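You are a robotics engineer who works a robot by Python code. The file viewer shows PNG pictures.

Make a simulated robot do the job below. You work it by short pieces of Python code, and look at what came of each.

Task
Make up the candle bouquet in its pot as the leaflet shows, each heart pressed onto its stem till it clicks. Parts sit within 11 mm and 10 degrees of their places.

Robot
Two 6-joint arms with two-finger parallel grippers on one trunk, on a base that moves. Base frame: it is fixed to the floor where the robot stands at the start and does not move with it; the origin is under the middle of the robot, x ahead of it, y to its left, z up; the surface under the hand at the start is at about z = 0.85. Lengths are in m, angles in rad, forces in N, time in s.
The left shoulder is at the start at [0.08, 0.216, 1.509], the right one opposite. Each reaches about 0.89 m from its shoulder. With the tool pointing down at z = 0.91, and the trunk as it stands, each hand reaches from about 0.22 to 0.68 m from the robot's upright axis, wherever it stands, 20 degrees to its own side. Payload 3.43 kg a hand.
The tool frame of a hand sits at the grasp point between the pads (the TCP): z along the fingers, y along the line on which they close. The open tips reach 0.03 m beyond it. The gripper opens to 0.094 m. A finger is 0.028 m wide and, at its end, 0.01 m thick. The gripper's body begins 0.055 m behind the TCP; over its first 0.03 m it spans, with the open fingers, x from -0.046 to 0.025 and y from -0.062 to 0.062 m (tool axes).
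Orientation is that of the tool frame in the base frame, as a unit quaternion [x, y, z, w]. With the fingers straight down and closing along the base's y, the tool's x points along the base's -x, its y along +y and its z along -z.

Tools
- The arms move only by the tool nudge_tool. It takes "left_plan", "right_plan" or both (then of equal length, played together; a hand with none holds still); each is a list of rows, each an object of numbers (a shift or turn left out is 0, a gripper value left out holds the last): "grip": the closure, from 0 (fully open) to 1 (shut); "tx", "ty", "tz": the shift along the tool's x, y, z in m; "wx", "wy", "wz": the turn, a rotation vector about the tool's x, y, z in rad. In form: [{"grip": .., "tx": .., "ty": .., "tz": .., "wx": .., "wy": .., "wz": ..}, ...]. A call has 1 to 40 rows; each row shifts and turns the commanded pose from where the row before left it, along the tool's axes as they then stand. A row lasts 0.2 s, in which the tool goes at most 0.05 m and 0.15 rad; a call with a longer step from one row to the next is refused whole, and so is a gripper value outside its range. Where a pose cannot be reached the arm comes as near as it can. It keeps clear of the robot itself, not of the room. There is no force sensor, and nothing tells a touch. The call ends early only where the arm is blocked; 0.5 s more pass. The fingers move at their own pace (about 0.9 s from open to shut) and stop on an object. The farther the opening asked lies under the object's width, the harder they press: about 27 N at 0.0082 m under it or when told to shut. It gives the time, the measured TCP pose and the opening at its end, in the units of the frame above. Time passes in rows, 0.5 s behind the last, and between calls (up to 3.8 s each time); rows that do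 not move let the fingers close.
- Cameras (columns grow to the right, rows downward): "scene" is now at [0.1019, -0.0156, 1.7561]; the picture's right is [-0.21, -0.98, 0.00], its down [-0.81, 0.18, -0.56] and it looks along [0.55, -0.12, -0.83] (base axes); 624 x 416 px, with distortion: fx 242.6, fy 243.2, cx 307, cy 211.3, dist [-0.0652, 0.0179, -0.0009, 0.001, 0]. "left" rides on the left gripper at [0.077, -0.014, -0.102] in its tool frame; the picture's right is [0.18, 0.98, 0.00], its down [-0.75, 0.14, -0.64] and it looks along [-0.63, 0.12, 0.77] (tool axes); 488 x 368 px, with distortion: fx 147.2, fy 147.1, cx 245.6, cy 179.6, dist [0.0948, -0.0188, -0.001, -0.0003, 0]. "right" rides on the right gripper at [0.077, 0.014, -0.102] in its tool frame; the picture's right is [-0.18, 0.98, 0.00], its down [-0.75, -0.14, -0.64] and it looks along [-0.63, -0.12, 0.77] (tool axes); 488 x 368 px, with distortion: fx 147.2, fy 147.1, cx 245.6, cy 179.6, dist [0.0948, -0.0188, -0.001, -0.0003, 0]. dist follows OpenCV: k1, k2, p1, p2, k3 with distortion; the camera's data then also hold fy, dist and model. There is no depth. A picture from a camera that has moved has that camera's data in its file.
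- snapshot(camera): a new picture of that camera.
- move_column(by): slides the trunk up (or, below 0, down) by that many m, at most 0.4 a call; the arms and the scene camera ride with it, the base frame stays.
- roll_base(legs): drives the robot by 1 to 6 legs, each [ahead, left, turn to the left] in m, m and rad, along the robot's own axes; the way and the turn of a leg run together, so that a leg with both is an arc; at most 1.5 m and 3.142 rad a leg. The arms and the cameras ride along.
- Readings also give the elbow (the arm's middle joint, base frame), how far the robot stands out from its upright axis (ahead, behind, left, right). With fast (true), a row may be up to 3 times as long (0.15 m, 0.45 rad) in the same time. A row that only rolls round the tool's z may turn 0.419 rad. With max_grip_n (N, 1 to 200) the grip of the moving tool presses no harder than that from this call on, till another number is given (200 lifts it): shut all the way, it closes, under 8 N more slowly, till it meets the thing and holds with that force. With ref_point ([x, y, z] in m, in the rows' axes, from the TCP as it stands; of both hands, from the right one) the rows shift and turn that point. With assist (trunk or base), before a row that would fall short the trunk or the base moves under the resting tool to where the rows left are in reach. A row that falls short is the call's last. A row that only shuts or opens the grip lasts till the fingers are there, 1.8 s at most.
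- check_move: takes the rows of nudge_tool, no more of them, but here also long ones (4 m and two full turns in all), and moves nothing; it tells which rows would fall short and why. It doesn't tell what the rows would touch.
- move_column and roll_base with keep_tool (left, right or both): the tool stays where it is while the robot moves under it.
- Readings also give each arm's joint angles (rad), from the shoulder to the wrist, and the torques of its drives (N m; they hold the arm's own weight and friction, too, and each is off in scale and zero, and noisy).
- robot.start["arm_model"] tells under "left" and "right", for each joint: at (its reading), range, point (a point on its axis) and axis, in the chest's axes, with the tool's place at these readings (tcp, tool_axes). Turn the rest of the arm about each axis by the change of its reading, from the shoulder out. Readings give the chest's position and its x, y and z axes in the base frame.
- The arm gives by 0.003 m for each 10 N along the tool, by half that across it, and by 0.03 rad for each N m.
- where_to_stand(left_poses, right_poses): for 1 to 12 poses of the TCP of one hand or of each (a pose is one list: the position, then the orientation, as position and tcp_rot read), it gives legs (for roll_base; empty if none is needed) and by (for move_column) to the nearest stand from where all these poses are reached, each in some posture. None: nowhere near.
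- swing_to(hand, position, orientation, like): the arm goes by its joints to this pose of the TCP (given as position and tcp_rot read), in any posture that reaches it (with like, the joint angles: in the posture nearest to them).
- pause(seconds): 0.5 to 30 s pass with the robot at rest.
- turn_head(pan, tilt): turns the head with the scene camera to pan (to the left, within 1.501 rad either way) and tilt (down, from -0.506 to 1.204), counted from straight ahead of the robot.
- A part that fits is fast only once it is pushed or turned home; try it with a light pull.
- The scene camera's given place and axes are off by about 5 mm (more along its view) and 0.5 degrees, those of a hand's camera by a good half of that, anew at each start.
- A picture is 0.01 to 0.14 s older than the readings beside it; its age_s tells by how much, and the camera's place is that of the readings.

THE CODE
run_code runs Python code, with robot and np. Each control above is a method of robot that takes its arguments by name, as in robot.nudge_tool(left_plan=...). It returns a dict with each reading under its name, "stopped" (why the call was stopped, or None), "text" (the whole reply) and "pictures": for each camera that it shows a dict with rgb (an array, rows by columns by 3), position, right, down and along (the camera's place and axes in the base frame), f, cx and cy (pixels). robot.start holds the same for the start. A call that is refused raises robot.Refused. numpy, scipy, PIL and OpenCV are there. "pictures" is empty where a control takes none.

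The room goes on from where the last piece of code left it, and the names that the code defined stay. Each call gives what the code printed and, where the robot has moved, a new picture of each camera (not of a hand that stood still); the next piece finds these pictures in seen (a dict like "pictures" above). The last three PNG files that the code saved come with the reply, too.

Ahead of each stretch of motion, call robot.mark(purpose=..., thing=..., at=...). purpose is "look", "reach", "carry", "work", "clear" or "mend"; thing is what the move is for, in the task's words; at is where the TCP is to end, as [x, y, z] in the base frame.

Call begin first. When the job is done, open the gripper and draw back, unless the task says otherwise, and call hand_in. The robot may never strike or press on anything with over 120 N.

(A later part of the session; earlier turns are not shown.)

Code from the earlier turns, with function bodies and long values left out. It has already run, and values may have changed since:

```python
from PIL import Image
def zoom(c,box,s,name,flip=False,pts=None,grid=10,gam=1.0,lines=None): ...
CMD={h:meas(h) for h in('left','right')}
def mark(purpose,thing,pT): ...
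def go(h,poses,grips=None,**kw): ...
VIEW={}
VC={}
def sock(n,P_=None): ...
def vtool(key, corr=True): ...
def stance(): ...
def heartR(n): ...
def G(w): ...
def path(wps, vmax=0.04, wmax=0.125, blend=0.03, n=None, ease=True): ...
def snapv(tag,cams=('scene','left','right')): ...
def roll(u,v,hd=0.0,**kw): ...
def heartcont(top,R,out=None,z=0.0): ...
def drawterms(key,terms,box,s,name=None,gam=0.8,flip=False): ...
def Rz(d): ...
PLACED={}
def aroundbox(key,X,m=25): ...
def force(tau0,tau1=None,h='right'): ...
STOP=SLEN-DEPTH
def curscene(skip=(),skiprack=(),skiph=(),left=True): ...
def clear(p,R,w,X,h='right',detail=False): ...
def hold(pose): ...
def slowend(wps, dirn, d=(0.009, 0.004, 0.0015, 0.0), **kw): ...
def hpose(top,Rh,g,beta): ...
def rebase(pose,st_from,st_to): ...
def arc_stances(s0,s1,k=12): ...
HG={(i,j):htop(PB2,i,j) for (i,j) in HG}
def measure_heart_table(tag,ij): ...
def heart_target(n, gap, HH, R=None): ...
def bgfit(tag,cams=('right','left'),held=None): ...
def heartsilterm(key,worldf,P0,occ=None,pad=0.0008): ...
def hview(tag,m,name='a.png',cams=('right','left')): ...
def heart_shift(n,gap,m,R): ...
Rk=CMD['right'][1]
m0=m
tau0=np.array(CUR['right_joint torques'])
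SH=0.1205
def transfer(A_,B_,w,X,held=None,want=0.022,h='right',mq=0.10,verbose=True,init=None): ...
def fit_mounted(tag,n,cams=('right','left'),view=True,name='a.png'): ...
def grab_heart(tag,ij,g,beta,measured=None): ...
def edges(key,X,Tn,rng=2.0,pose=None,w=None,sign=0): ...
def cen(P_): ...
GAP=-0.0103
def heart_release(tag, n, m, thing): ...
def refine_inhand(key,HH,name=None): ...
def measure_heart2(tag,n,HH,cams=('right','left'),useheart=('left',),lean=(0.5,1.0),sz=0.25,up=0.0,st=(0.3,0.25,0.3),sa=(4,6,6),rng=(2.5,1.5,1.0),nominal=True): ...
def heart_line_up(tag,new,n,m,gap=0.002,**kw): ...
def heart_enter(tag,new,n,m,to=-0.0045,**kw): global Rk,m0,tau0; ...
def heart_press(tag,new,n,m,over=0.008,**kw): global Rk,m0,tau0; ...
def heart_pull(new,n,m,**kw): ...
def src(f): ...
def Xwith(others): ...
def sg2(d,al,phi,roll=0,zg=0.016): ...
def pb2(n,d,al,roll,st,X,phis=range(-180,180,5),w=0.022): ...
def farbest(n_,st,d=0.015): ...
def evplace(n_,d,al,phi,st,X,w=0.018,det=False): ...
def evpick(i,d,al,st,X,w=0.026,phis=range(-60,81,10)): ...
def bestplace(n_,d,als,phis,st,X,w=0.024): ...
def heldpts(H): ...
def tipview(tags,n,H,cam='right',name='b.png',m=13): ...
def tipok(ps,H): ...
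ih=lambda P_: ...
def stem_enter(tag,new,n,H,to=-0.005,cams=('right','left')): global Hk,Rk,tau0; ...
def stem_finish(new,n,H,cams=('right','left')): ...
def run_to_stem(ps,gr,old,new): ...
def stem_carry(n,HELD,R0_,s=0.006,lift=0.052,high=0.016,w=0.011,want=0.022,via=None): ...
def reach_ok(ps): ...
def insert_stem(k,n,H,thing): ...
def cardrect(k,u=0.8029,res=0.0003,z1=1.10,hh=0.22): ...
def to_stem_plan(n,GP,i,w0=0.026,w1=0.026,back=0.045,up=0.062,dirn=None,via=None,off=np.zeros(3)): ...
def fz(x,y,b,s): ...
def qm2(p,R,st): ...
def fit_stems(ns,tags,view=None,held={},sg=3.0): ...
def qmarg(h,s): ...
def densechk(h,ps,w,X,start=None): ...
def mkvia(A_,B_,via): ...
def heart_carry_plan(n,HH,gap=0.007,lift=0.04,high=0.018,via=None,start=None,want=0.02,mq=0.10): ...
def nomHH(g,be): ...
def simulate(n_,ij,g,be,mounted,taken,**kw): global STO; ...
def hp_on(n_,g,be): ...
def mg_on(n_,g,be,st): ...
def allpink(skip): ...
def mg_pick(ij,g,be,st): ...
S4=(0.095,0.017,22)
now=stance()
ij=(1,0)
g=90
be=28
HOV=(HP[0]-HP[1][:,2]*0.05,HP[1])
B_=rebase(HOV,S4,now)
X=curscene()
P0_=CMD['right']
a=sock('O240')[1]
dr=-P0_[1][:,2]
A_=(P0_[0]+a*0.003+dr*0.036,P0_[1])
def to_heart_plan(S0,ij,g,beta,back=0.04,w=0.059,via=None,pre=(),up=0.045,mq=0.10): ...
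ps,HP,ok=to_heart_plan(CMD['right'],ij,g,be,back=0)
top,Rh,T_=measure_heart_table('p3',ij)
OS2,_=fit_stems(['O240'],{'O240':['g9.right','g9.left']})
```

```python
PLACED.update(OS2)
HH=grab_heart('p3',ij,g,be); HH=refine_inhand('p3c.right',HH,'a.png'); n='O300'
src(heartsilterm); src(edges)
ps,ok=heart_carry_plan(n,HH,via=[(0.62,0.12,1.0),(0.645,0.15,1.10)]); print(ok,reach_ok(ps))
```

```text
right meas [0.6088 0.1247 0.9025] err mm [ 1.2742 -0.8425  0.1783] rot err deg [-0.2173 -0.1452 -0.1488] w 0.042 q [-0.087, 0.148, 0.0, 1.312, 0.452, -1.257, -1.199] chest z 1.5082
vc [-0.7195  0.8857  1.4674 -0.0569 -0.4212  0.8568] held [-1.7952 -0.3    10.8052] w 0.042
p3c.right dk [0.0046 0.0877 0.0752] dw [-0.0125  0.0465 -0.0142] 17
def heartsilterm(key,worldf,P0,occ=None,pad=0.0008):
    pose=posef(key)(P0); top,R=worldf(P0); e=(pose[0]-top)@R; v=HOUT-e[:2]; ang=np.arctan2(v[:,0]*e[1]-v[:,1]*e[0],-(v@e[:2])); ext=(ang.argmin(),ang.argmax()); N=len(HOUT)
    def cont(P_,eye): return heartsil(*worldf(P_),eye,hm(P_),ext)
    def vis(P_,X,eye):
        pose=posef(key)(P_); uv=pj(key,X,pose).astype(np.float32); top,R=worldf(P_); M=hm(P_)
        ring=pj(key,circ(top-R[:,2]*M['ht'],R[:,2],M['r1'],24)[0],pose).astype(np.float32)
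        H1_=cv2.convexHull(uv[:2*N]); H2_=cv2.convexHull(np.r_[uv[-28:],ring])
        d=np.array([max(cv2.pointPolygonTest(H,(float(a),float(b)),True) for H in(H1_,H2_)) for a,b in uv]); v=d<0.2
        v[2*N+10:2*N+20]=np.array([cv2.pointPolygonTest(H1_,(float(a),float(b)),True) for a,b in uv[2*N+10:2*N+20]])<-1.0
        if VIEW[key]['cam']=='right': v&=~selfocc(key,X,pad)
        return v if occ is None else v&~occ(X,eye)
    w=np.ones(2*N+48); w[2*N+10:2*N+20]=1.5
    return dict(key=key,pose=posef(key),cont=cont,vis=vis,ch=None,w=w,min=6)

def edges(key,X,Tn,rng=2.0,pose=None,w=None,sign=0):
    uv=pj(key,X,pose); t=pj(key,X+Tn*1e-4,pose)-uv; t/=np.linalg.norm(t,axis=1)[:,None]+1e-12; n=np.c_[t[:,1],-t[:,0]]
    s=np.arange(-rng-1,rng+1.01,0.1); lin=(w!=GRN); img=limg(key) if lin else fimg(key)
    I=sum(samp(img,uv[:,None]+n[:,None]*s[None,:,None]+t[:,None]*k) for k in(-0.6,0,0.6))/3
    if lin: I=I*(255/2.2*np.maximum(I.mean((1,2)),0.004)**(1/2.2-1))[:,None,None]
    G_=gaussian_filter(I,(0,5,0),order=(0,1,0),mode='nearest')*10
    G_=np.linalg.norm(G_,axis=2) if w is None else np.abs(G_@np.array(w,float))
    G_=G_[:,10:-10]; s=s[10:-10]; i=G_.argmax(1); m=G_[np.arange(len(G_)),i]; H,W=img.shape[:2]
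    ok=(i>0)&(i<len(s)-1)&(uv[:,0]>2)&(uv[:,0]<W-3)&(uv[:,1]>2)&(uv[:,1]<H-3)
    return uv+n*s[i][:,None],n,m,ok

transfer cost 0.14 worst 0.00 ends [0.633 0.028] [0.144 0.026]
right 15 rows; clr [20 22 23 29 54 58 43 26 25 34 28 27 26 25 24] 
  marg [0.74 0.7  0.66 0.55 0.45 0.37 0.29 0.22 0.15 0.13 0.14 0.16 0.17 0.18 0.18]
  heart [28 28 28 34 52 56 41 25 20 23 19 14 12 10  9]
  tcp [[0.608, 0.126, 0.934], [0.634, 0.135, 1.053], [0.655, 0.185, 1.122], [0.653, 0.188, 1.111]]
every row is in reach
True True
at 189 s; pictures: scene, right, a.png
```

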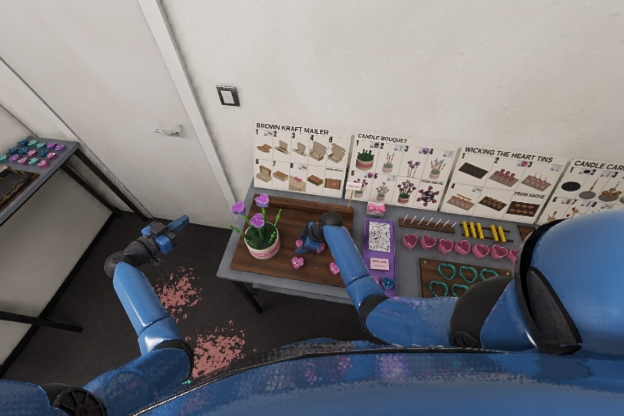

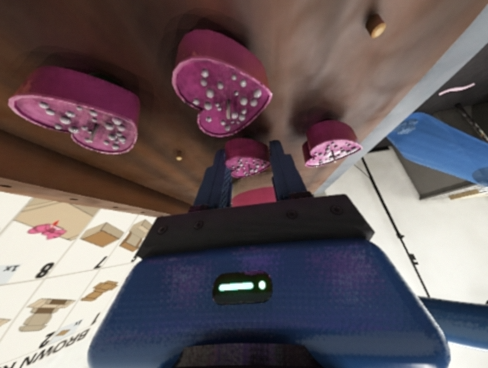

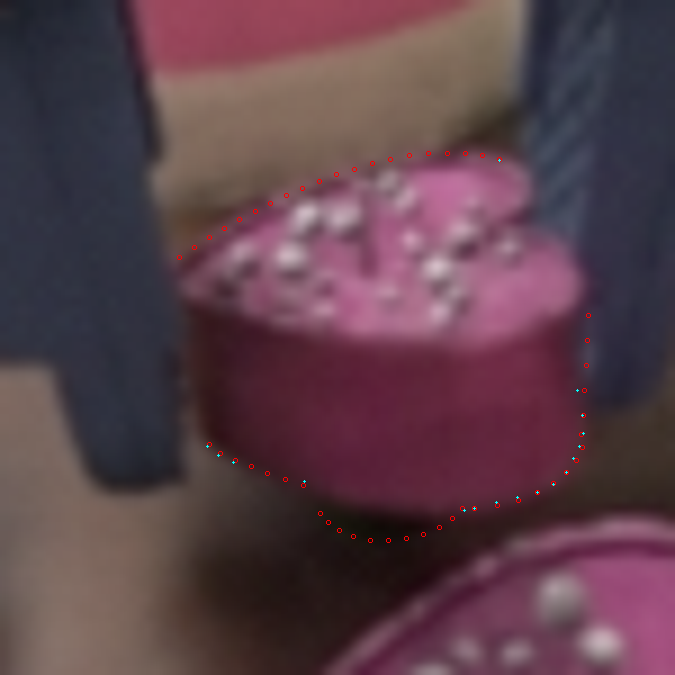

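```python
mark('carry','first pink heart',heart_target(n,GAP,HH)[0]); go('right',ps); snapv('q3',('right','left'))
m=measure_heart2('q3',n,HH,nominal=False,lean=(0.35,0.35),useheart=('left','right')); hview('q3',m)
```

```text
right meas [0.6542 0.1851 1.1132] err mm [ 1.0057 -2.5605  1.8471] rot err deg [0.2824 0.1398 0.0854] w 0.042 q [-0.028, 0.503, 0.0, 1.325, 0.852, -1.834, -1.456] chest z 1.5082
q3 gap 9.1 off radial -1.27 tang -1.30 tilt 0.2 yaw 0.0 | heart s 140.2 stem s 99.1 lean rad 4.5 tang 0.7
   dk [0.0985 0.1221 0.0498] dw [-0.022   0.0488 -0.0106] n [53, 44, 34, 29] med [0.31, 0.23, 0.2, 0.12] vc [ 0.5138  1.0744  1.8921 -2.5922  0.5657  0.8554]
at 192 s; pictures: scene, right, a.png
```

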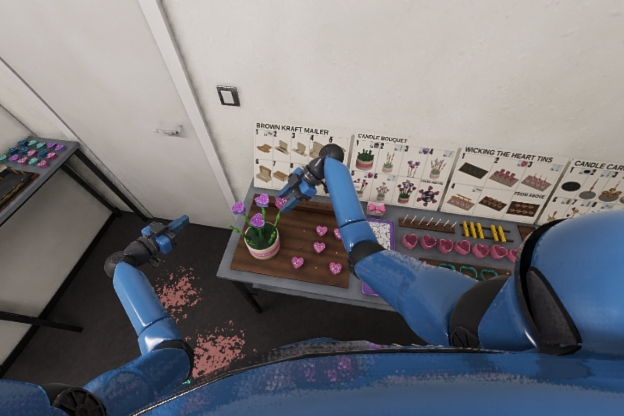

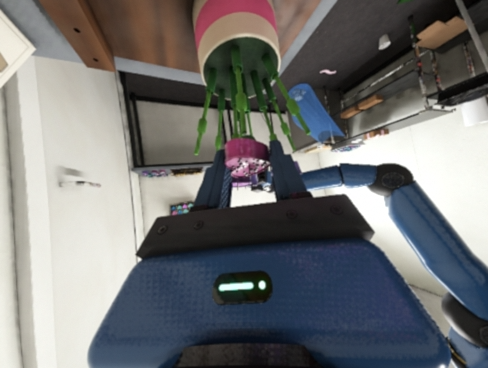

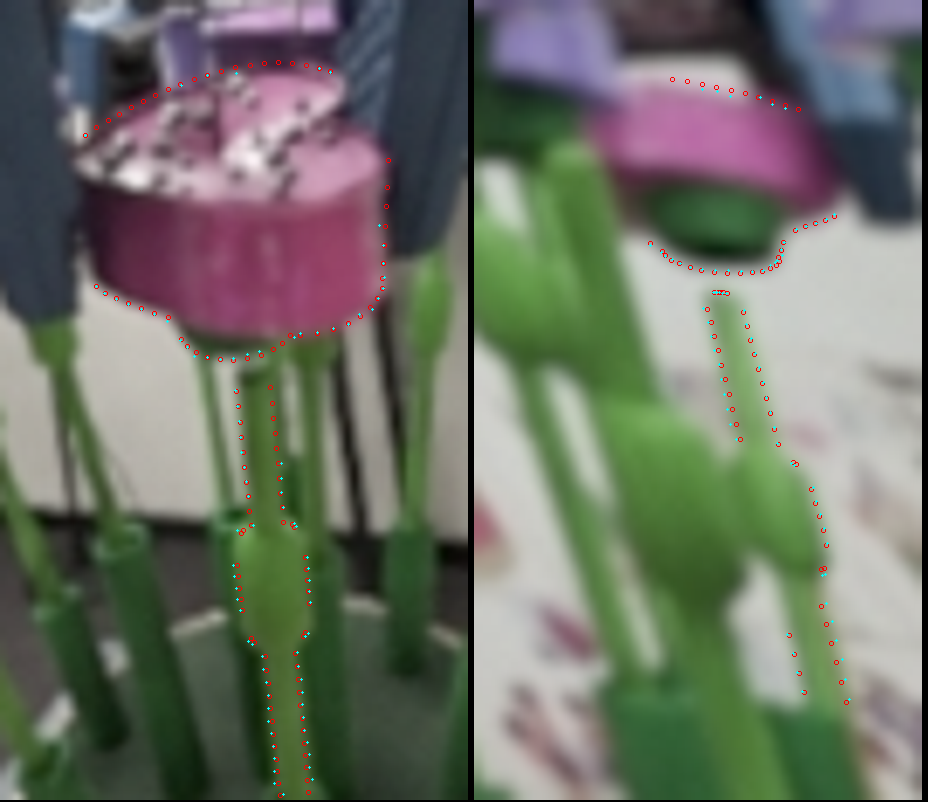

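```python
mark('work','first pink heart',heart_shift(n,GAP,m,CMD['right'][1])[0])
m=heart_enter('q3','e3',n,m,useheart=('left','right')); hview('e3',m)
```

```text
right meas [0.6523 0.1889 1.0998] err mm [ 0.7971 -1.7393 -1.0546] rot err deg [0.0219 0.0617 0.0868] w 0.042 q [-0.035, 0.497, 0.0, 1.288, 0.843, -1.803, -1.482] chest z 1.5082
axial -0.2
e3 gap -5.2 off radial -0.72 tang -0.39 tilt 0.2 yaw -0.0 | heart s 125.9 stem s 99.2 lean rad 5.0 tang 0.3
   dk [0.0726 0.0198 0.0667] dw [0.0122 0.0796 0.0296] n [47, 37, 40, 35] med [0.2, 0.29, 0.27, 0.2] vc [-0.6136  0.5068  2.0213 -1.9156 -0.1158  0.3594]
at 193 s; pictures: scene, right, a.png
```

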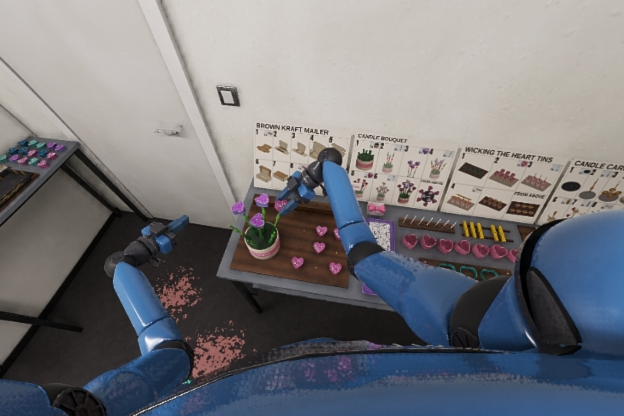

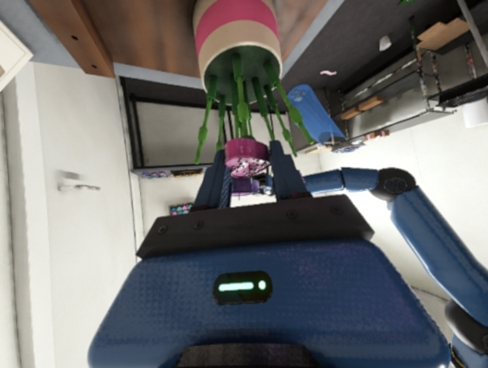

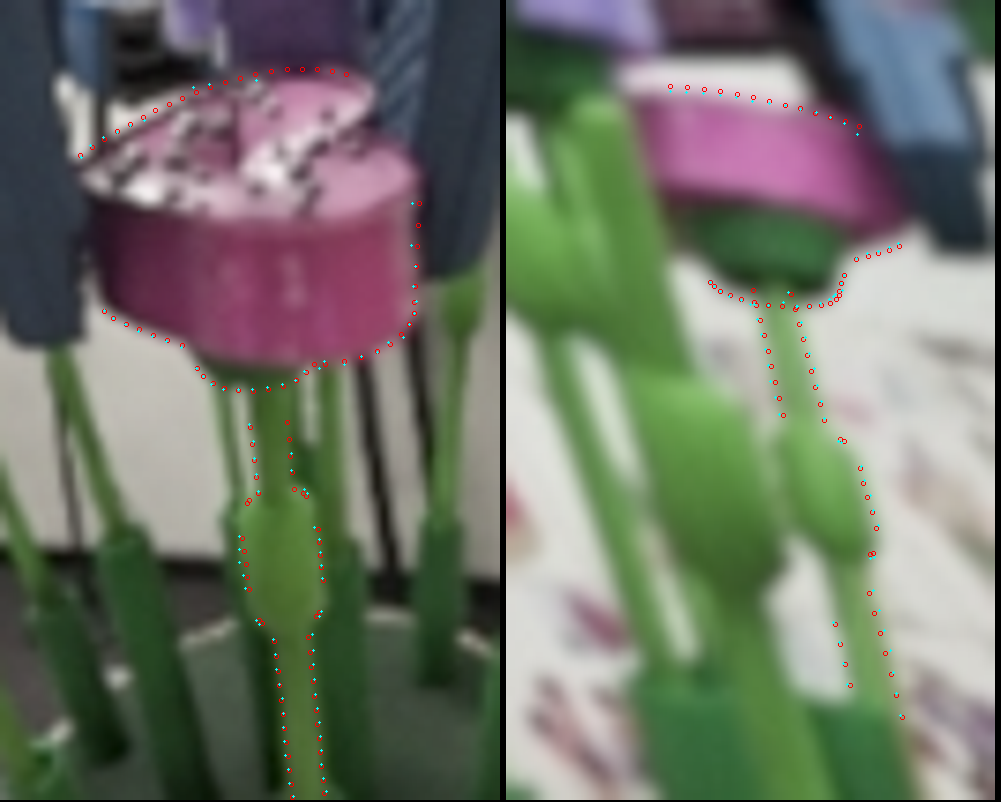

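```python
def heart_press(tag,new,n,m,over=0.008,bias=0.0015,**kw):
    global m0,Rk,tau0
    PLACED[n]=m['stem']; CMD['right']=vtool(tag+'.right'); Rk=CMD['right'][1]; m0=dict(m); m0['stem']=(m['stem'][0]+m['lat'],m['stem'][1]); inw=heartR(n)[:,1]
    ps=[heart_shift(n,g_,m0,Rk) for g_ in(-0.008,GAP-0.001,GAP-over*0.6,GAP-over)]
    go('right',[(p+inw*bias*x,R) for (p,R),x in zip(ps,(0.2,0.4,0.75,1))]); F=force(tau0); a=m['stem'][1]; print('F',F,'axial %.1f inward %.1f'%(F@a,F@inw))
    m0['stem']=(m0['stem'][0]+inw*0.0005,a)
    snapv(new,('right','left')); return measure_heart2(new,n,m['H'],lean=(1.2,1.2),nominal=False,**kw)
def potcheck(tag,cam='left'):
    k=tag+'.'+cam; print(k,'vc',VC[k]*1e3)
UH=('left','right')
m=heart_press('e3','s3a',n,m,useheart=UH); hview('s3a',m); potcheck('s3a'); potcheck('e3')
```

```text
right meas [0.652  0.1886 1.0942] err mm [ 4.3955 -6.9663  5.6705] rot err deg [ 0.3434 -0.0554  0.0964] w 0.042 q [-0.037, 0.503, 0.0, 1.255, 0.846, -1.78, -1.501] chest z 1.5085
F [ -0.168    6.1517 -19.093 ] axial -19.8 inward -0.4
s3a gap -10.1 off radial -0.40 tang -0.18 tilt 0.5 yaw 0.0 | heart s 121.0 stem s 99.2 lean rad 6.0 tang 1.1
   dk [0.0122 0.0217 0.0966] dw [0.0079 0.1189 0.0897] n [45, 32, 42, 39] med [0.27, 0.24, 0.16, 0.19] vc [-0.8815  0.1997  1.9849 -1.4789 -0.6605  0.0954]
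s3a.left vc [ 0.5195  0.1623  0.112  -0.894  -0.2059 -0.2881]
e3.left vc [ 0.4519  0.9866 -0.1681 -2.391   0.0935 -0.8646]
at 194 s; pictures: scene, right, a.png
```

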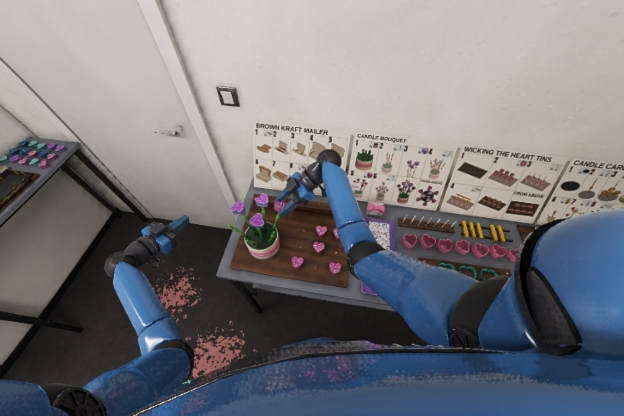

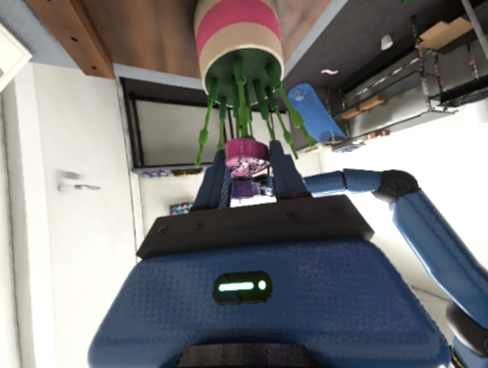

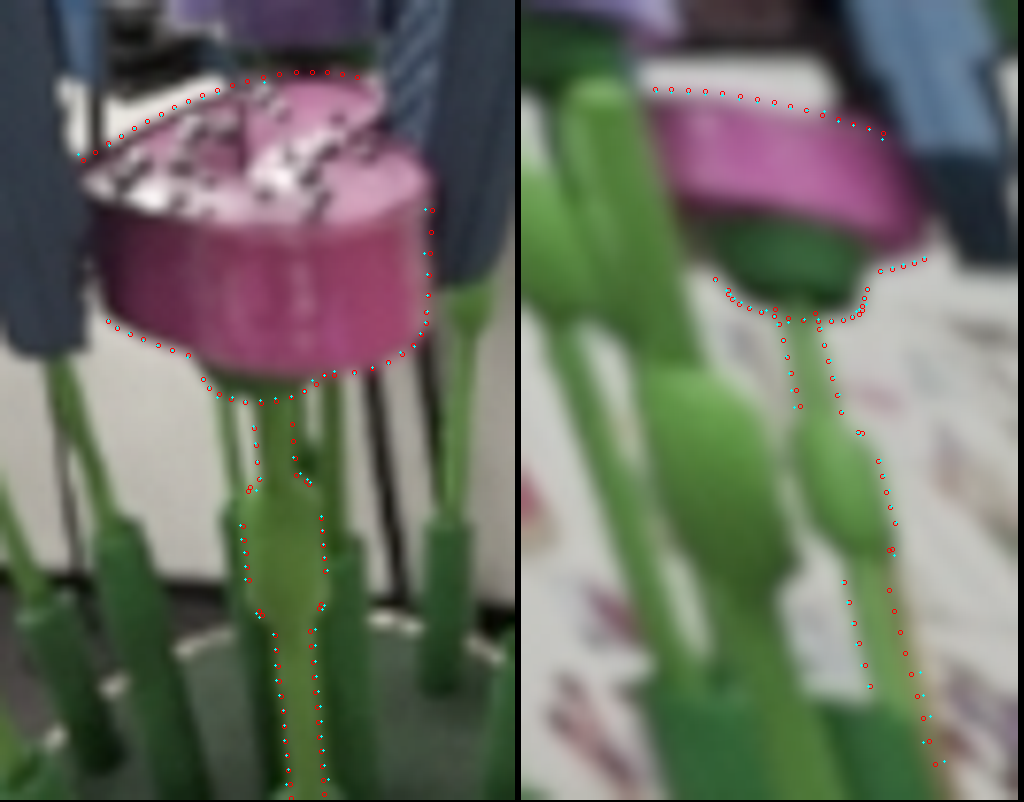

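```python
def pullview(k,m):
    th,Rh=m['world']; ts,a=m['stem']; X=np.r_[heartcont(th,Rh)[0],[ts-a*0.075]]; ims=[]
    for cam in('right','left'):
        b=aroundbox('s%sb.%s'%(k,cam),X,5); s=min(600/(b[3]-b[1]),430/(b[2]-b[0]))
        for t in('s%sa'%k,'s%sb'%k):
            im=zoom(VIEW[t+'.'+cam]['rgb'],b,s,'a.png',flip=True,gam=0.8,grid=10); ims.append(np.pad(np.array(im),((0,605-im.height),(0,6),(0,0))))
    Image.fromarray(np.hstack(ims)).save('a.png')
m=heart_pull('s3b',n,m,useheart=UH); print('F',force(tau0)); pullview('3',m)
```

```text
right meas [0.6528 0.1877 1.0996] err mm [ 2.4912 -3.2082 -1.3718] rot err deg [ 0.2129  0.0333 -0.0179] w 0.042 q [-0.031, 0.499, 0.0, 1.285, 0.846, -1.801, -1.485] chest z 1.5081
s3b gap -9.0 off radial 0.01 tang -0.03 tilt 0.2 yaw -0.0 | heart s 125.8 stem s 103.0 lean rad 5.4 tang 0.7
   dk [ 0.0006 -0.108   0.0423] dw [ 0.032   0.0699 -0.0006] n [44, 34, 37, 33] med [0.26, 0.25, 0.22, 0.18] vc [ 0.5295  0.2711  2.3977 -2.3238  0.4407  1.0133]
F [ 0.9385 -0.9056 -0.6582]
at 195 s; pictures: scene, right, a.png
```

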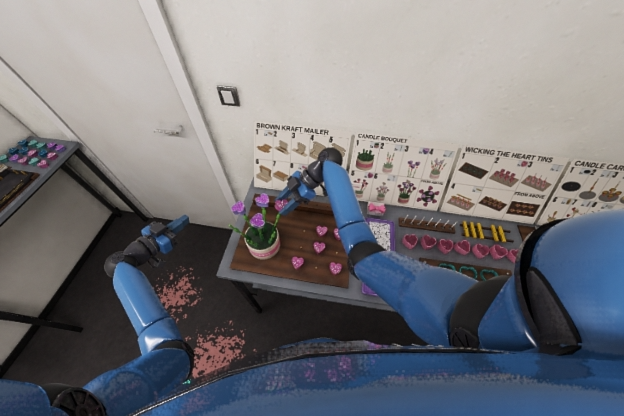

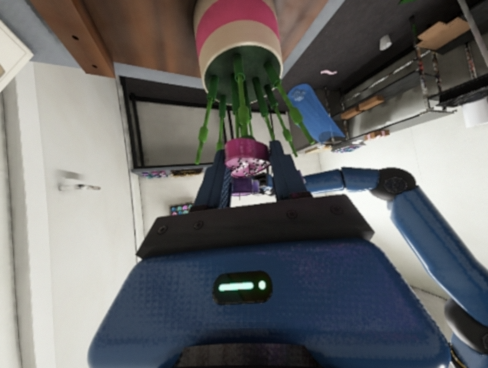

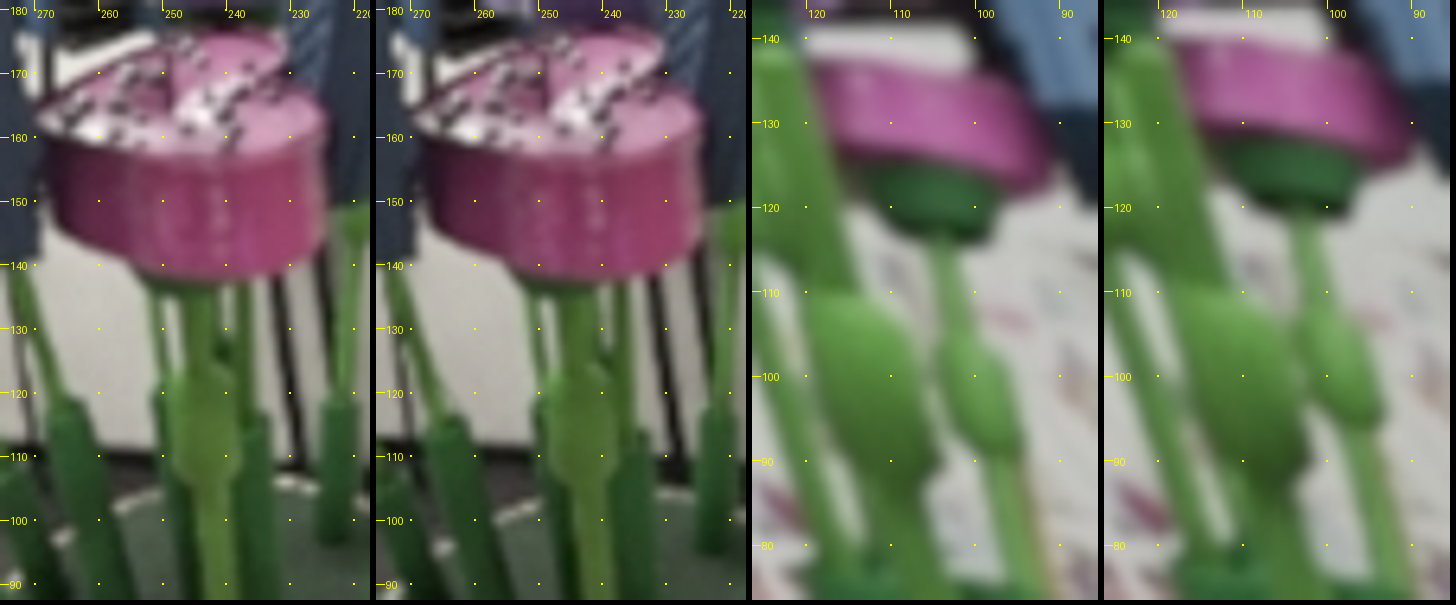

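```python
def finish_heart(k,n,m,thing,w=0.059):
    m=dict(m); m['stem']=(m['world'][0]-m['stem'][1]*(SH-STOP),m['stem'][1])
    seat=heart_release('s%sb'%k,n,m,thing); mid=((CMD['right'][0]+seat[0])/2,seat[1]); zb=-seat[1][:,2]
    ps=[mid,seat,hold(seat)]+[(seat[0]+zb*x,seat[1]) for x in(0.005,0.014,0.022)]
    X=curscene(skip=['h'+n,n]); print('clear of others',[round(clear(*p,w,X)*1e3) for p in ps])
    mark('clear',thing,ps[-1][0]); go('right',ps,[None,None,G(w),None,None,None]); snapv('u'+k,('right','left')); fit_mounted('u'+k,n); CMD['right']=vtool('u%s.right'%k)
finish_heart('3',n,m,'first pink heart')
ij=(1,1); g=90; be=20
ps,HP,ok=to_heart_plan(CMD['right'],ij,g,be,back=0.018,via=[(0.645,0.11,1.09),(0.62,0.05,1.0)]); print(ok,reach_ok(ps))
```

```text
clear of others [24, 25, 25, 27, 31, 37]
right meas [0.6599 0.1759 1.1068] err mm [ 1.2176 -2.0883 -1.791 ] rot err deg [-0.6386 -0.142  -0.0012] w 0.0588 q [-0.009, 0.508, 0.0, 1.299, 0.845, -1.834, -1.484] chest z 1.5081
u3 O300 top s 121.7 lean [ 3.9192 -5.4868 -2.0525] yaw -0.4 +-1.3 tilt 2.7 [48, 48, 29, 47]
transfer cost 0.14 worst 0.01 ends [0.14  0.014] [0.471 0.023]
right 12 rows; clr [ 9 19 29 48 71 62 39 15  8  8  8  8] 
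  marg [0.15 0.16 0.19 0.24 0.29 0.34 0.39 0.45 0.52 0.57 0.59 0.61]
  tcp [[0.674, 0.119, 1.085], [0.631, 0.075, 0.995], [0.608, 0.049, 0.92], [0.608, 0.056, 0.903]]
every row is in reach
True True
at 197 s; pictures: scene, right, a.png
```

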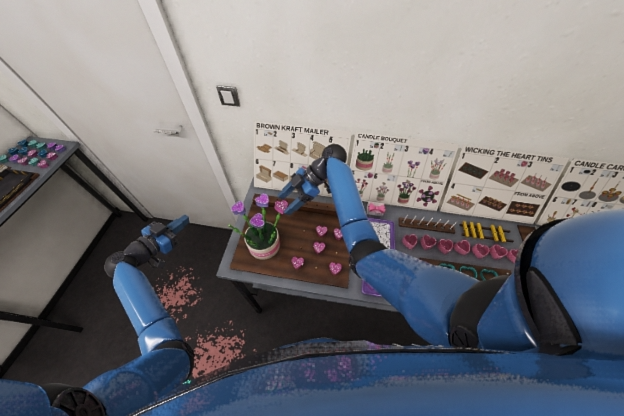

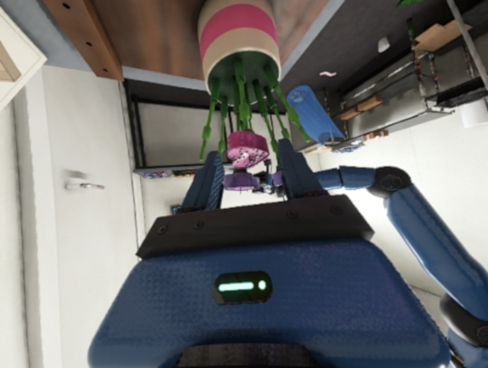

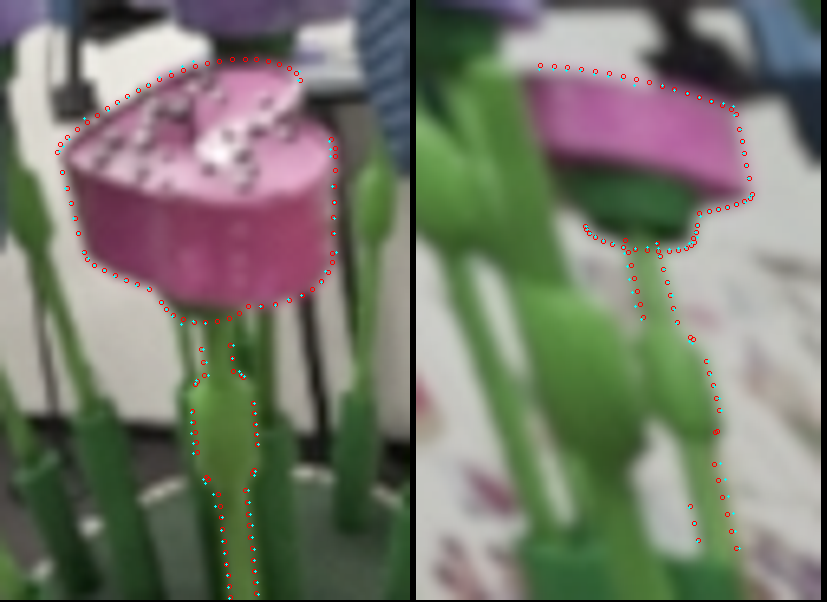

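```python
def fetch_heart(k,ps,HP,ij,g,be,thing):
    mark('reach',thing,HP[0]); go('right',ps); snapv('p'+k,('right',)); top,Rh,T_=measure_heart_table('p'+k,ij); p,R=vtool('p%s.right'%k)
    off=(top-p)@R-nomHH(g,be)['t']; print('off',off*1e3); drawterms('p%s.right'%k,T_,(170,90,320,210),5,'b.png',flip=True)
    if np.abs(off).max()>0.005: return None
    HH=grab_heart('p'+k,ij,g,be); return refine_inhand('p%sc.right'%k,HH,'a.png')
HH=fetch_heart('4',ps,HP,ij,g,be,'second pink heart'); n='O240'
ps,ok=heart_carry_plan(n,HH,via=[(0.585,0.09,1.0),(0.55,0.15,1.10)]); print(ok,reach_ok(ps))
```

```text
right meas [0.6105 0.0544 0.9044] err mm [ 2.7773 -1.1101  1.1703] rot err deg [ 0.3388 -0.3464  0.3419] w 0.0588 q [0.021, 0.093, 0.0, 1.421, 0.335, -1.391, -1.26] chest z 1.5081
p4 vc [ 0.0364  1.2261  0.3953 -0.48   -0.0316  0.8959] d [-0.901   0.1566  0.0046] yaw 0.0 top in tool [-2.1764  1.9619 12.2106] n 37 med 0.21
off [-0.4663  2.2619  0.9091]
right meas [0.6086 0.0557 0.9027] err mm [ 0.8445  0.1954 -0.5297] rot err deg [-0.3634  0.1701 -0.1116] w 0.042 q [0.012, 0.093, 0.0, 1.422, 0.326, -1.396, -1.239] chest z 1.5081
vc [ 0.1544 -0.2835  0.7682  2.304   0.2946  5.0674] held [-0.7543 -0.3    11.3092] w 0.042
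p4c.right dk [-0.7476  0.0801 -0.3258] dw [-0.0024 -0.0587 -0.0056] 20
transfer cost 0.18 worst 0.01 ends [0.485 0.029] [0.401 0.017]
right 15 rows; clr [21 22 22 31 58 73 60 39 26 28 16 15 15 15 14] 
  marg [0.59 0.56 0.51 0.51 0.49 0.47 0.44 0.42 0.42 0.4  0.41 0.43 0.44 0.45 0.45]
  heart [34 34 34 42 62 74 69 46 26 19 18 14 12 10  9]
  tcp [[0.608, 0.057, 0.936], [0.57, 0.119, 1.046], [0.54, 0.185, 1.124], [0.542, 0.188, 1.114]]
every row is in reach
True True
at 201 s; pictures: scene, right, b.png, a.png
```

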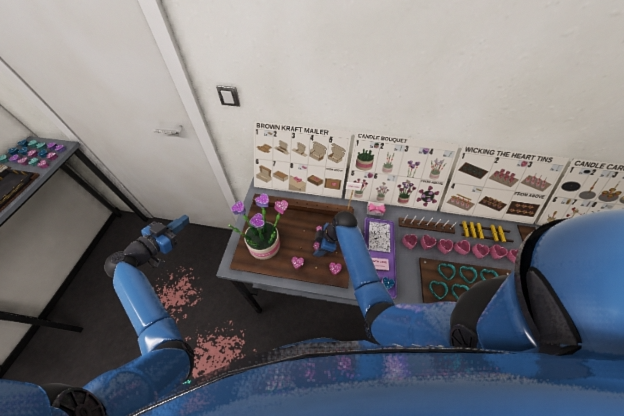

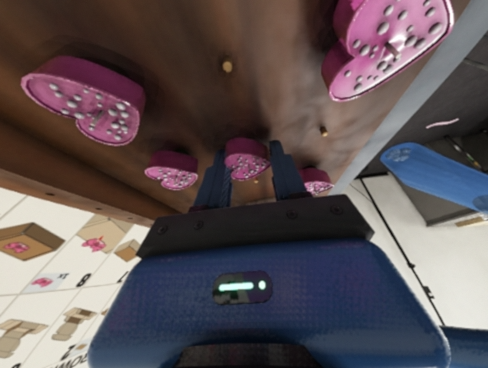

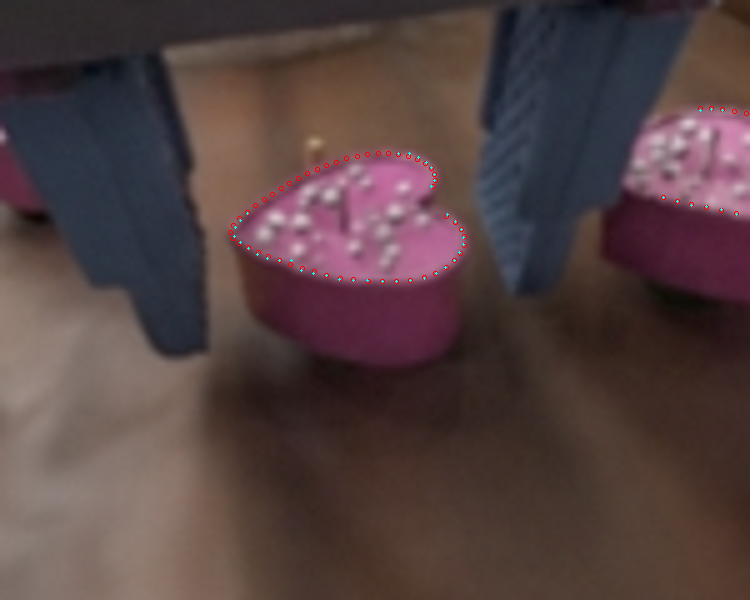

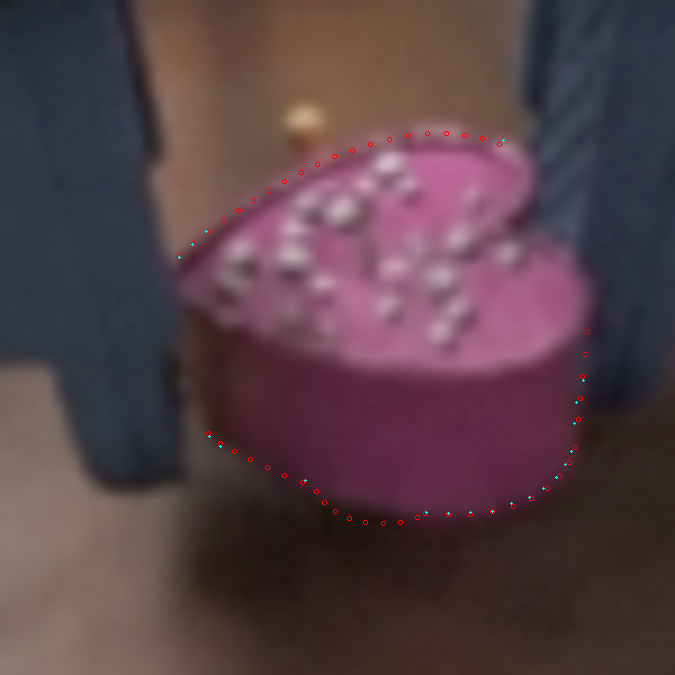

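```python
def bring_heart(k,ps,n,HH,thing):
    mark('carry',thing,heart_target(n,GAP,HH)[0]); go('right',ps); snapv('q'+k,('right','left'))
    m=measure_heart2('q'+k,n,HH,nominal=False,lean=(0.4,0.4),useheart=UH,st=(0.5,0.25,0.5),rng=(3,2,1.3,1.0)); hview('q'+k,m); return m
m=bring_heart('4',ps,n,HH,'second pink heart')
```

```text
right meas [0.5421 0.1853 1.1139] err mm [ 0.1687 -2.5873 -0.0001] rot err deg [ 0.0336 -0.3195  0.2956] w 0.042 q [-0.4, -0.023, 0.0, 2.124, 0.166, -1.443, -0.237] chest z 1.5081
q4 gap 9.4 off radial 1.56 tang 0.17 tilt 0.2 yaw 0.2 | heart s 140.5 stem s 99.3 lean rad 4.0 tang 0.1
   dk [ 0.2092  0.0844 -0.1655] dw [-0.0555  0.0525  0.0357] n [57, 52, 37, 25] med [0.32, 0.19, 0.11, 0.26] vc [-0.0995  0.4164  0.1808 -0.3046 -0.8391  1.1897]
at 205 s; pictures: scene, right, a.png
```

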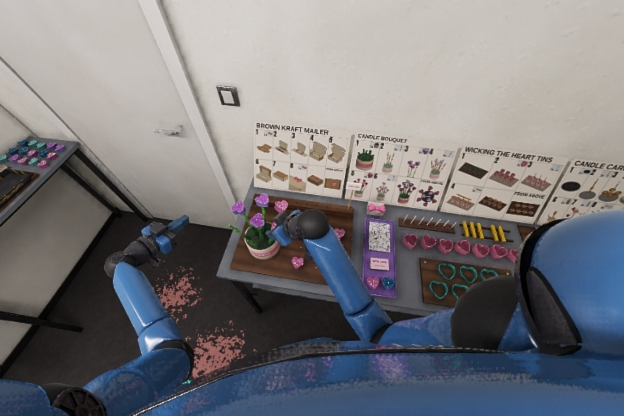

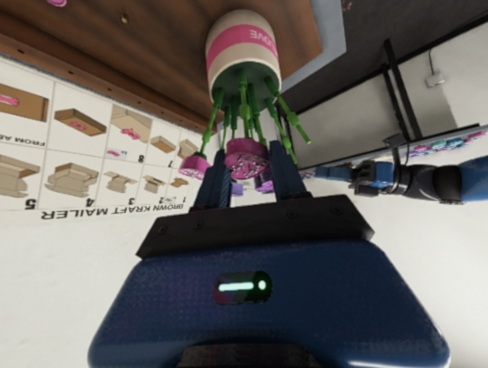

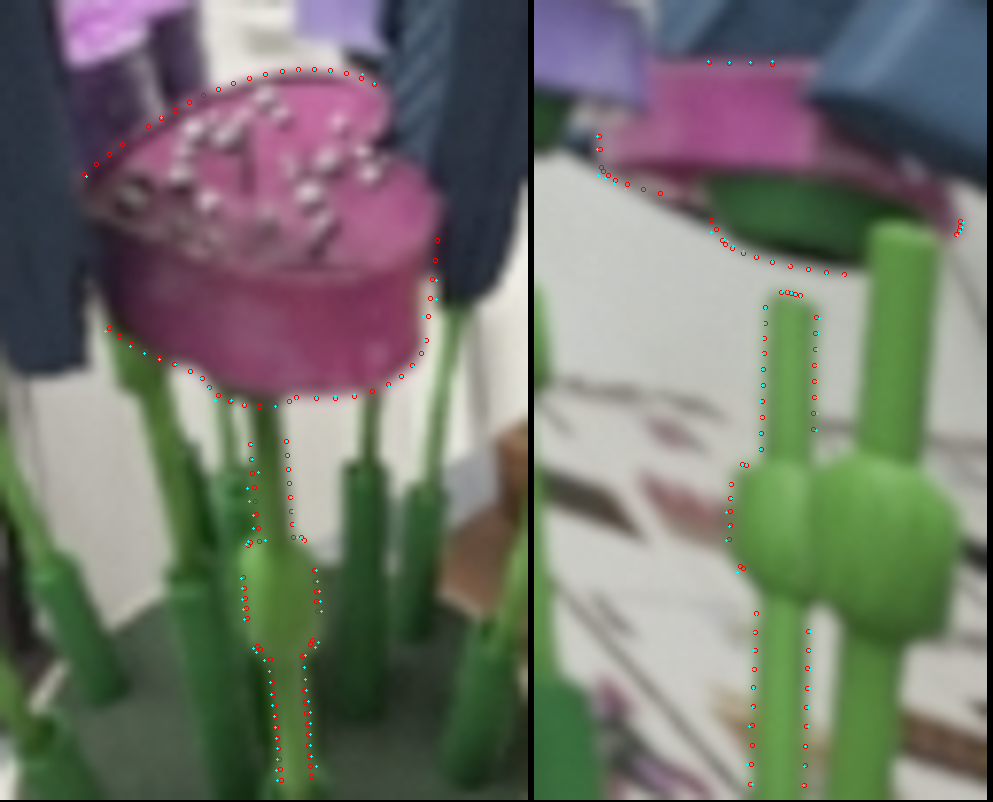

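```python
def mount_heart(k,n,m,thing,bias=0.0022,tag=None):
    mark('work',thing,heart_shift(n,GAP,m,CMD['right'][1])[0])
    m=heart_enter(tag or 'q'+k,'e'+k,n,m,useheart=UH); F=force(tau0)
    if abs(F@m['stem'][1])>5 or m['gap']>-0.003 or np.linalg.norm(m['lat'])>0.0016:
        print('CHECK',F); hview('e'+k,m); return m,False
    m=heart_press('e'+k,'s%sa'%k,n,m,bias=bias,useheart=UH); potcheck('s%sa'%k); hview('s%sa'%k,m,'b.png')
    if m['gap']>-0.009: return m,False
    m=heart_pull('s%sb'%k,n,m,useheart=UH); pullview(k,m); return m,True
m,done_=mount_heart('4',n,m,'second pink heart'); print(done_)
```

```text
right meas [0.5452 0.1916 1.1013] err mm [ 1.3066  0.1741 -1.3426] rot err deg [-0.1429  0.0261  0.132 ] w 0.042 q [-0.408, -0.019, 0.0, 2.077, 0.162, -1.4, -0.236] chest z 1.5081
axial -1.7
e4 gap -5.1 off radial -0.70 tang 0.00 tilt 0.4 yaw 0.3 | heart s 126.2 stem s 99.3 lean rad 3.7 tang -1.0
   dk [-0.0012 -0.001  -0.0411] dw [-0.0338 -0.0068 -0.048 ] n [39, 42, 42, 24] med [0.25, 0.21, 0.11, 0.23] vc [ 0.5813  1.6924  0.5327 -1.0047  0.1281  2.1365]
right meas [0.5463 0.1925 1.0958] err mm [-0.5178 -5.9433  5.2499] rot err deg [ 0.2635 -0.1673  0.142 ] w 0.0421 q [-0.407, -0.014, 0.0, 2.047, 0.166, -1.372, -0.243] chest z 1.5091
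F [  4.5666   6.2876 -17.1008] axial -18.7 inward 2.4
s4a gap -10.7 off radial -0.79 tang -0.19 tilt 0.7 yaw 0.4 | heart s 120.4 stem s 99.2 lean rad 3.2 tang 0.1
   dk [ 0.0115 -0.0042 -0.0099] dw [-0.039   0.0758 -0.0354] n [41, 38, 45, 32] med [0.31, 0.28, 0.15, 0.2] vc [ 0.3285  1.4464  0.225  -0.2926 -1.3931  1.7414]
s4a.left vc [ 0.6561 -0.3148  0.5694 -0.761  -0.5024  0.3646]
right meas [0.5441 0.1906 1.1005] err mm [ 0.351  -2.6985 -2.3255] rot err deg [ 0.2659 -0.1135  0.0061] w 0.042 q [-0.403, -0.023, 0.0, 2.077, 0.168, -1.393, -0.243] chest z 1.5083
s4b gap -10.3 off radial -0.71 tang -0.44 tilt 0.2 yaw 0.4 | heart s 124.6 stem s 102.9 lean rad 4.2 tang 0.4
   dk [-0.0171  0.0345  0.0333] dw [-0.0638  0.0869 -0.0255] n [47, 40, 46, 27] med [0.27, 0.17, 0.15, 0.27] vc [0.8556 0.0633 0.1884 1.0753 0.0008 1.6617]
True
at 208 s; pictures: scene, right, b.png, a.png
```

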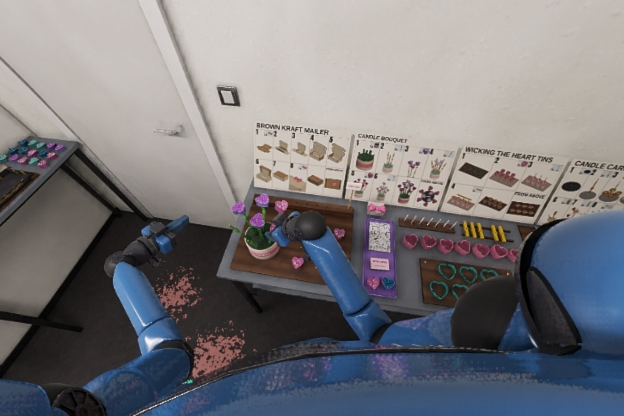

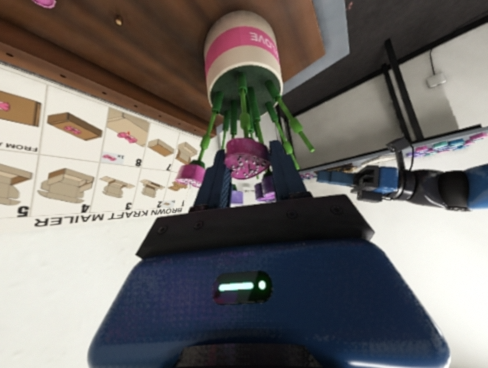

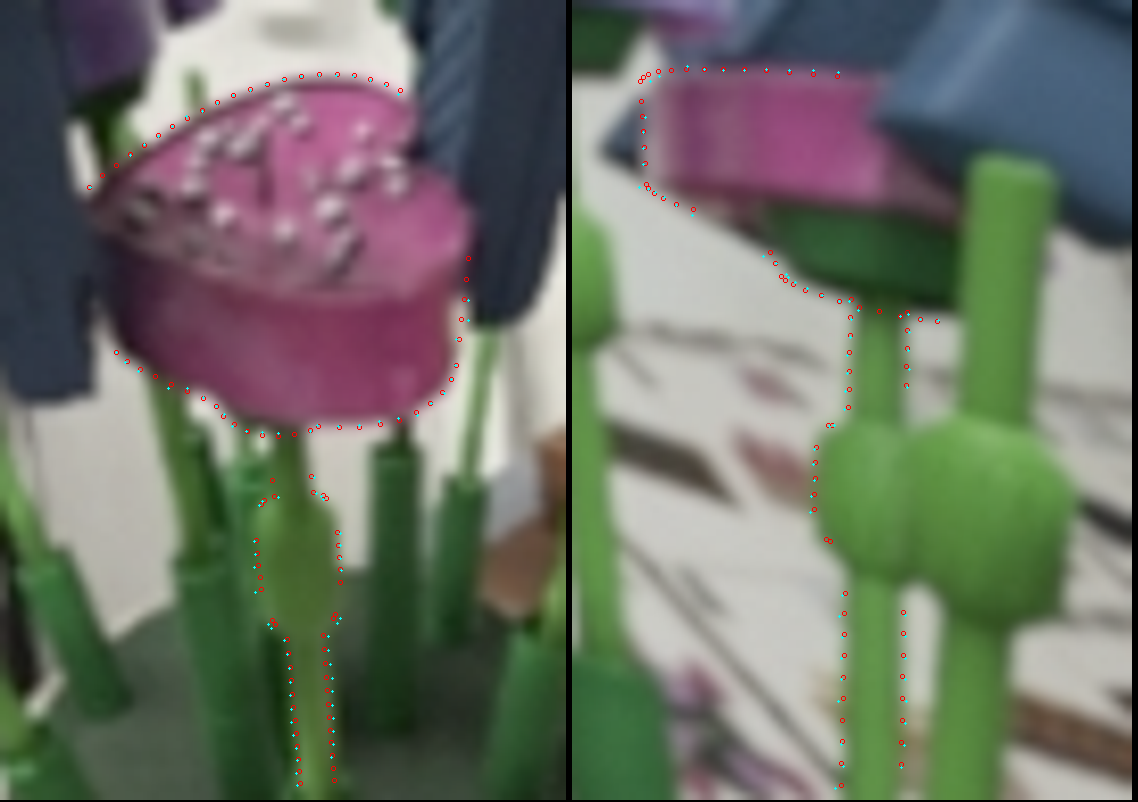

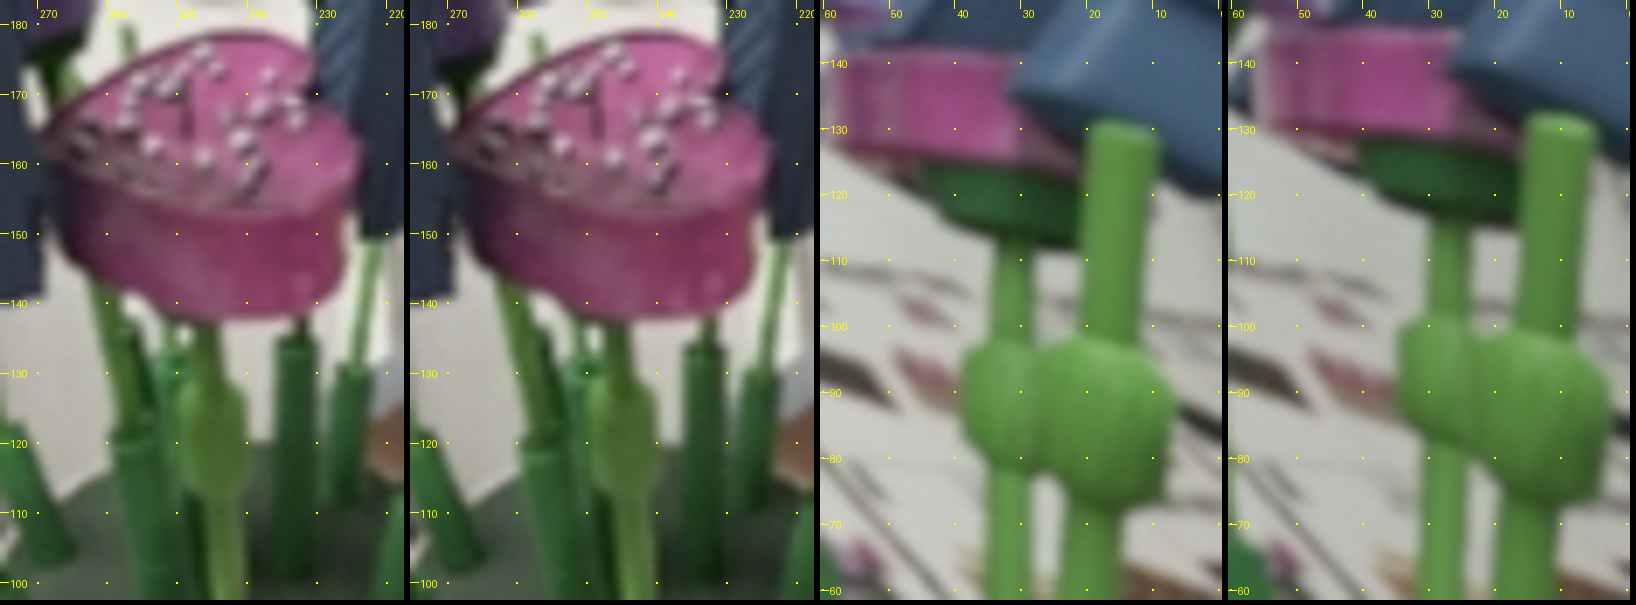

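```python
finish_heart('4',n,m,'second pink heart')
ij=(2,0); g=90; be=16
ps,HP,ok=to_heart_plan(CMD['right'],ij,g,be,back=0.018,via=[(0.51,0.12,1.09),(0.52,0.10,1.0)]); ok=ok and reach_ok(ps); print(ok)
if ok:
    HH=fetch_heart('5',ps,HP,ij,g,be,'third pink heart'); n='O180'
    ps,ok=heart_carry_plan(n,HH,via=[(0.48,0.15,1.0),(0.46,0.22,1.10)]); print(ok,reach_ok(ps))
```

```text
clear of others [18, 19, 19, 19, 20, 23]
right meas [0.5397 0.1803 1.1128] err mm [ 1.1714 -1.9182  0.1731] rot err deg [ 0.1406 -0.0192  0.0865] w 0.0586 q [-0.393, -0.044, 0.0, 2.138, 0.173, -1.433, -0.244] chest z 1.5084
u4 O240 top s 121.2 lean [-2.9576 -4.4656 -1.6341] yaw -0.5 +-0.9 tilt 2.8 [36, 54, 41, 46]
transfer cost 0.11 worst 0.00 ends [0.368 0.017] [0.496 0.024]
right 11 rows; clr [ 9 18 25 41 34 38 16  8  8  8  8] 
  marg [0.37 0.37 0.39 0.48 0.5  0.52 0.52 0.54 0.59 0.62 0.63]
  tcp [[0.531, 0.131, 1.074], [0.534, 0.12, 0.969], [0.532, 0.126, 0.911]]
every row is in reach
True
right meas [0.5332 0.1263 0.9032] err mm [ 0.8054 -2.0625 -0.3748] rot err deg [-0.2371 -0.0872 -0.2077] w 0.0586 q [-0.288, 0.017, 0.0, 1.527, 0.218, -1.374, -0.925] chest z 1.5084
p5 vc [-0.138   1.1414  1.2271 -0.2586  0.6232 -0.1231] d [-0.3497 -0.2065 -0.0038] yaw 0.1 top in tool [-2.0411 -0.8844 11.5612] n 33 med 0.16
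off [-0.6629 -0.5844  0.3675]
right meas [0.533  0.1274 0.9049] err mm [ 0.6124 -0.9388  1.3252] rot err deg [-0.2371 -0.0872 -0.2077] w 0.0422 q [-0.288, 0.023, 0.0, 1.522, 0.218, -1.374, -0.925] chest z 1.5084
vc [0.5935 0.3488 1.2392 0.0067 1.1877 0.0632] held [-1.2182 -0.3    11.4626] w 0.0422
p5c.right dk [-0.117  -0.0644  0.0092] dw [ 0.0426 -0.1005 -0.0581] 36
transfer cost 0.40 worst 0.00 ends [0.51  0.037] [0.16  0.026]
right 20 rows; clr [48 44 39 39 38 32 23 20 27 26 22 21 23 31 34 29 28 27 26 26] 
  marg [0.62 0.58 0.53 0.54 0.58 0.6  0.53 0.45 0.37 0.3  0.25 0.21 0.17 0.16 0.15 0.16 0.17 0.17 0.17 0.17]
  heart [75 75 75 75 74 72 61 51 36 26 25 25 29 31 27 19 14 12 10  9]
  tcp [[0.533, 0.128, 0.936], [0.498, 0.155, 1.001], [0.474, 0.21, 1.084], [0.476, 0.276, 1.131], [0.487, 0.284, 1.115]]
every row is in reach
True True
at 214 s; pictures: scene, right, b.png, a.png
```

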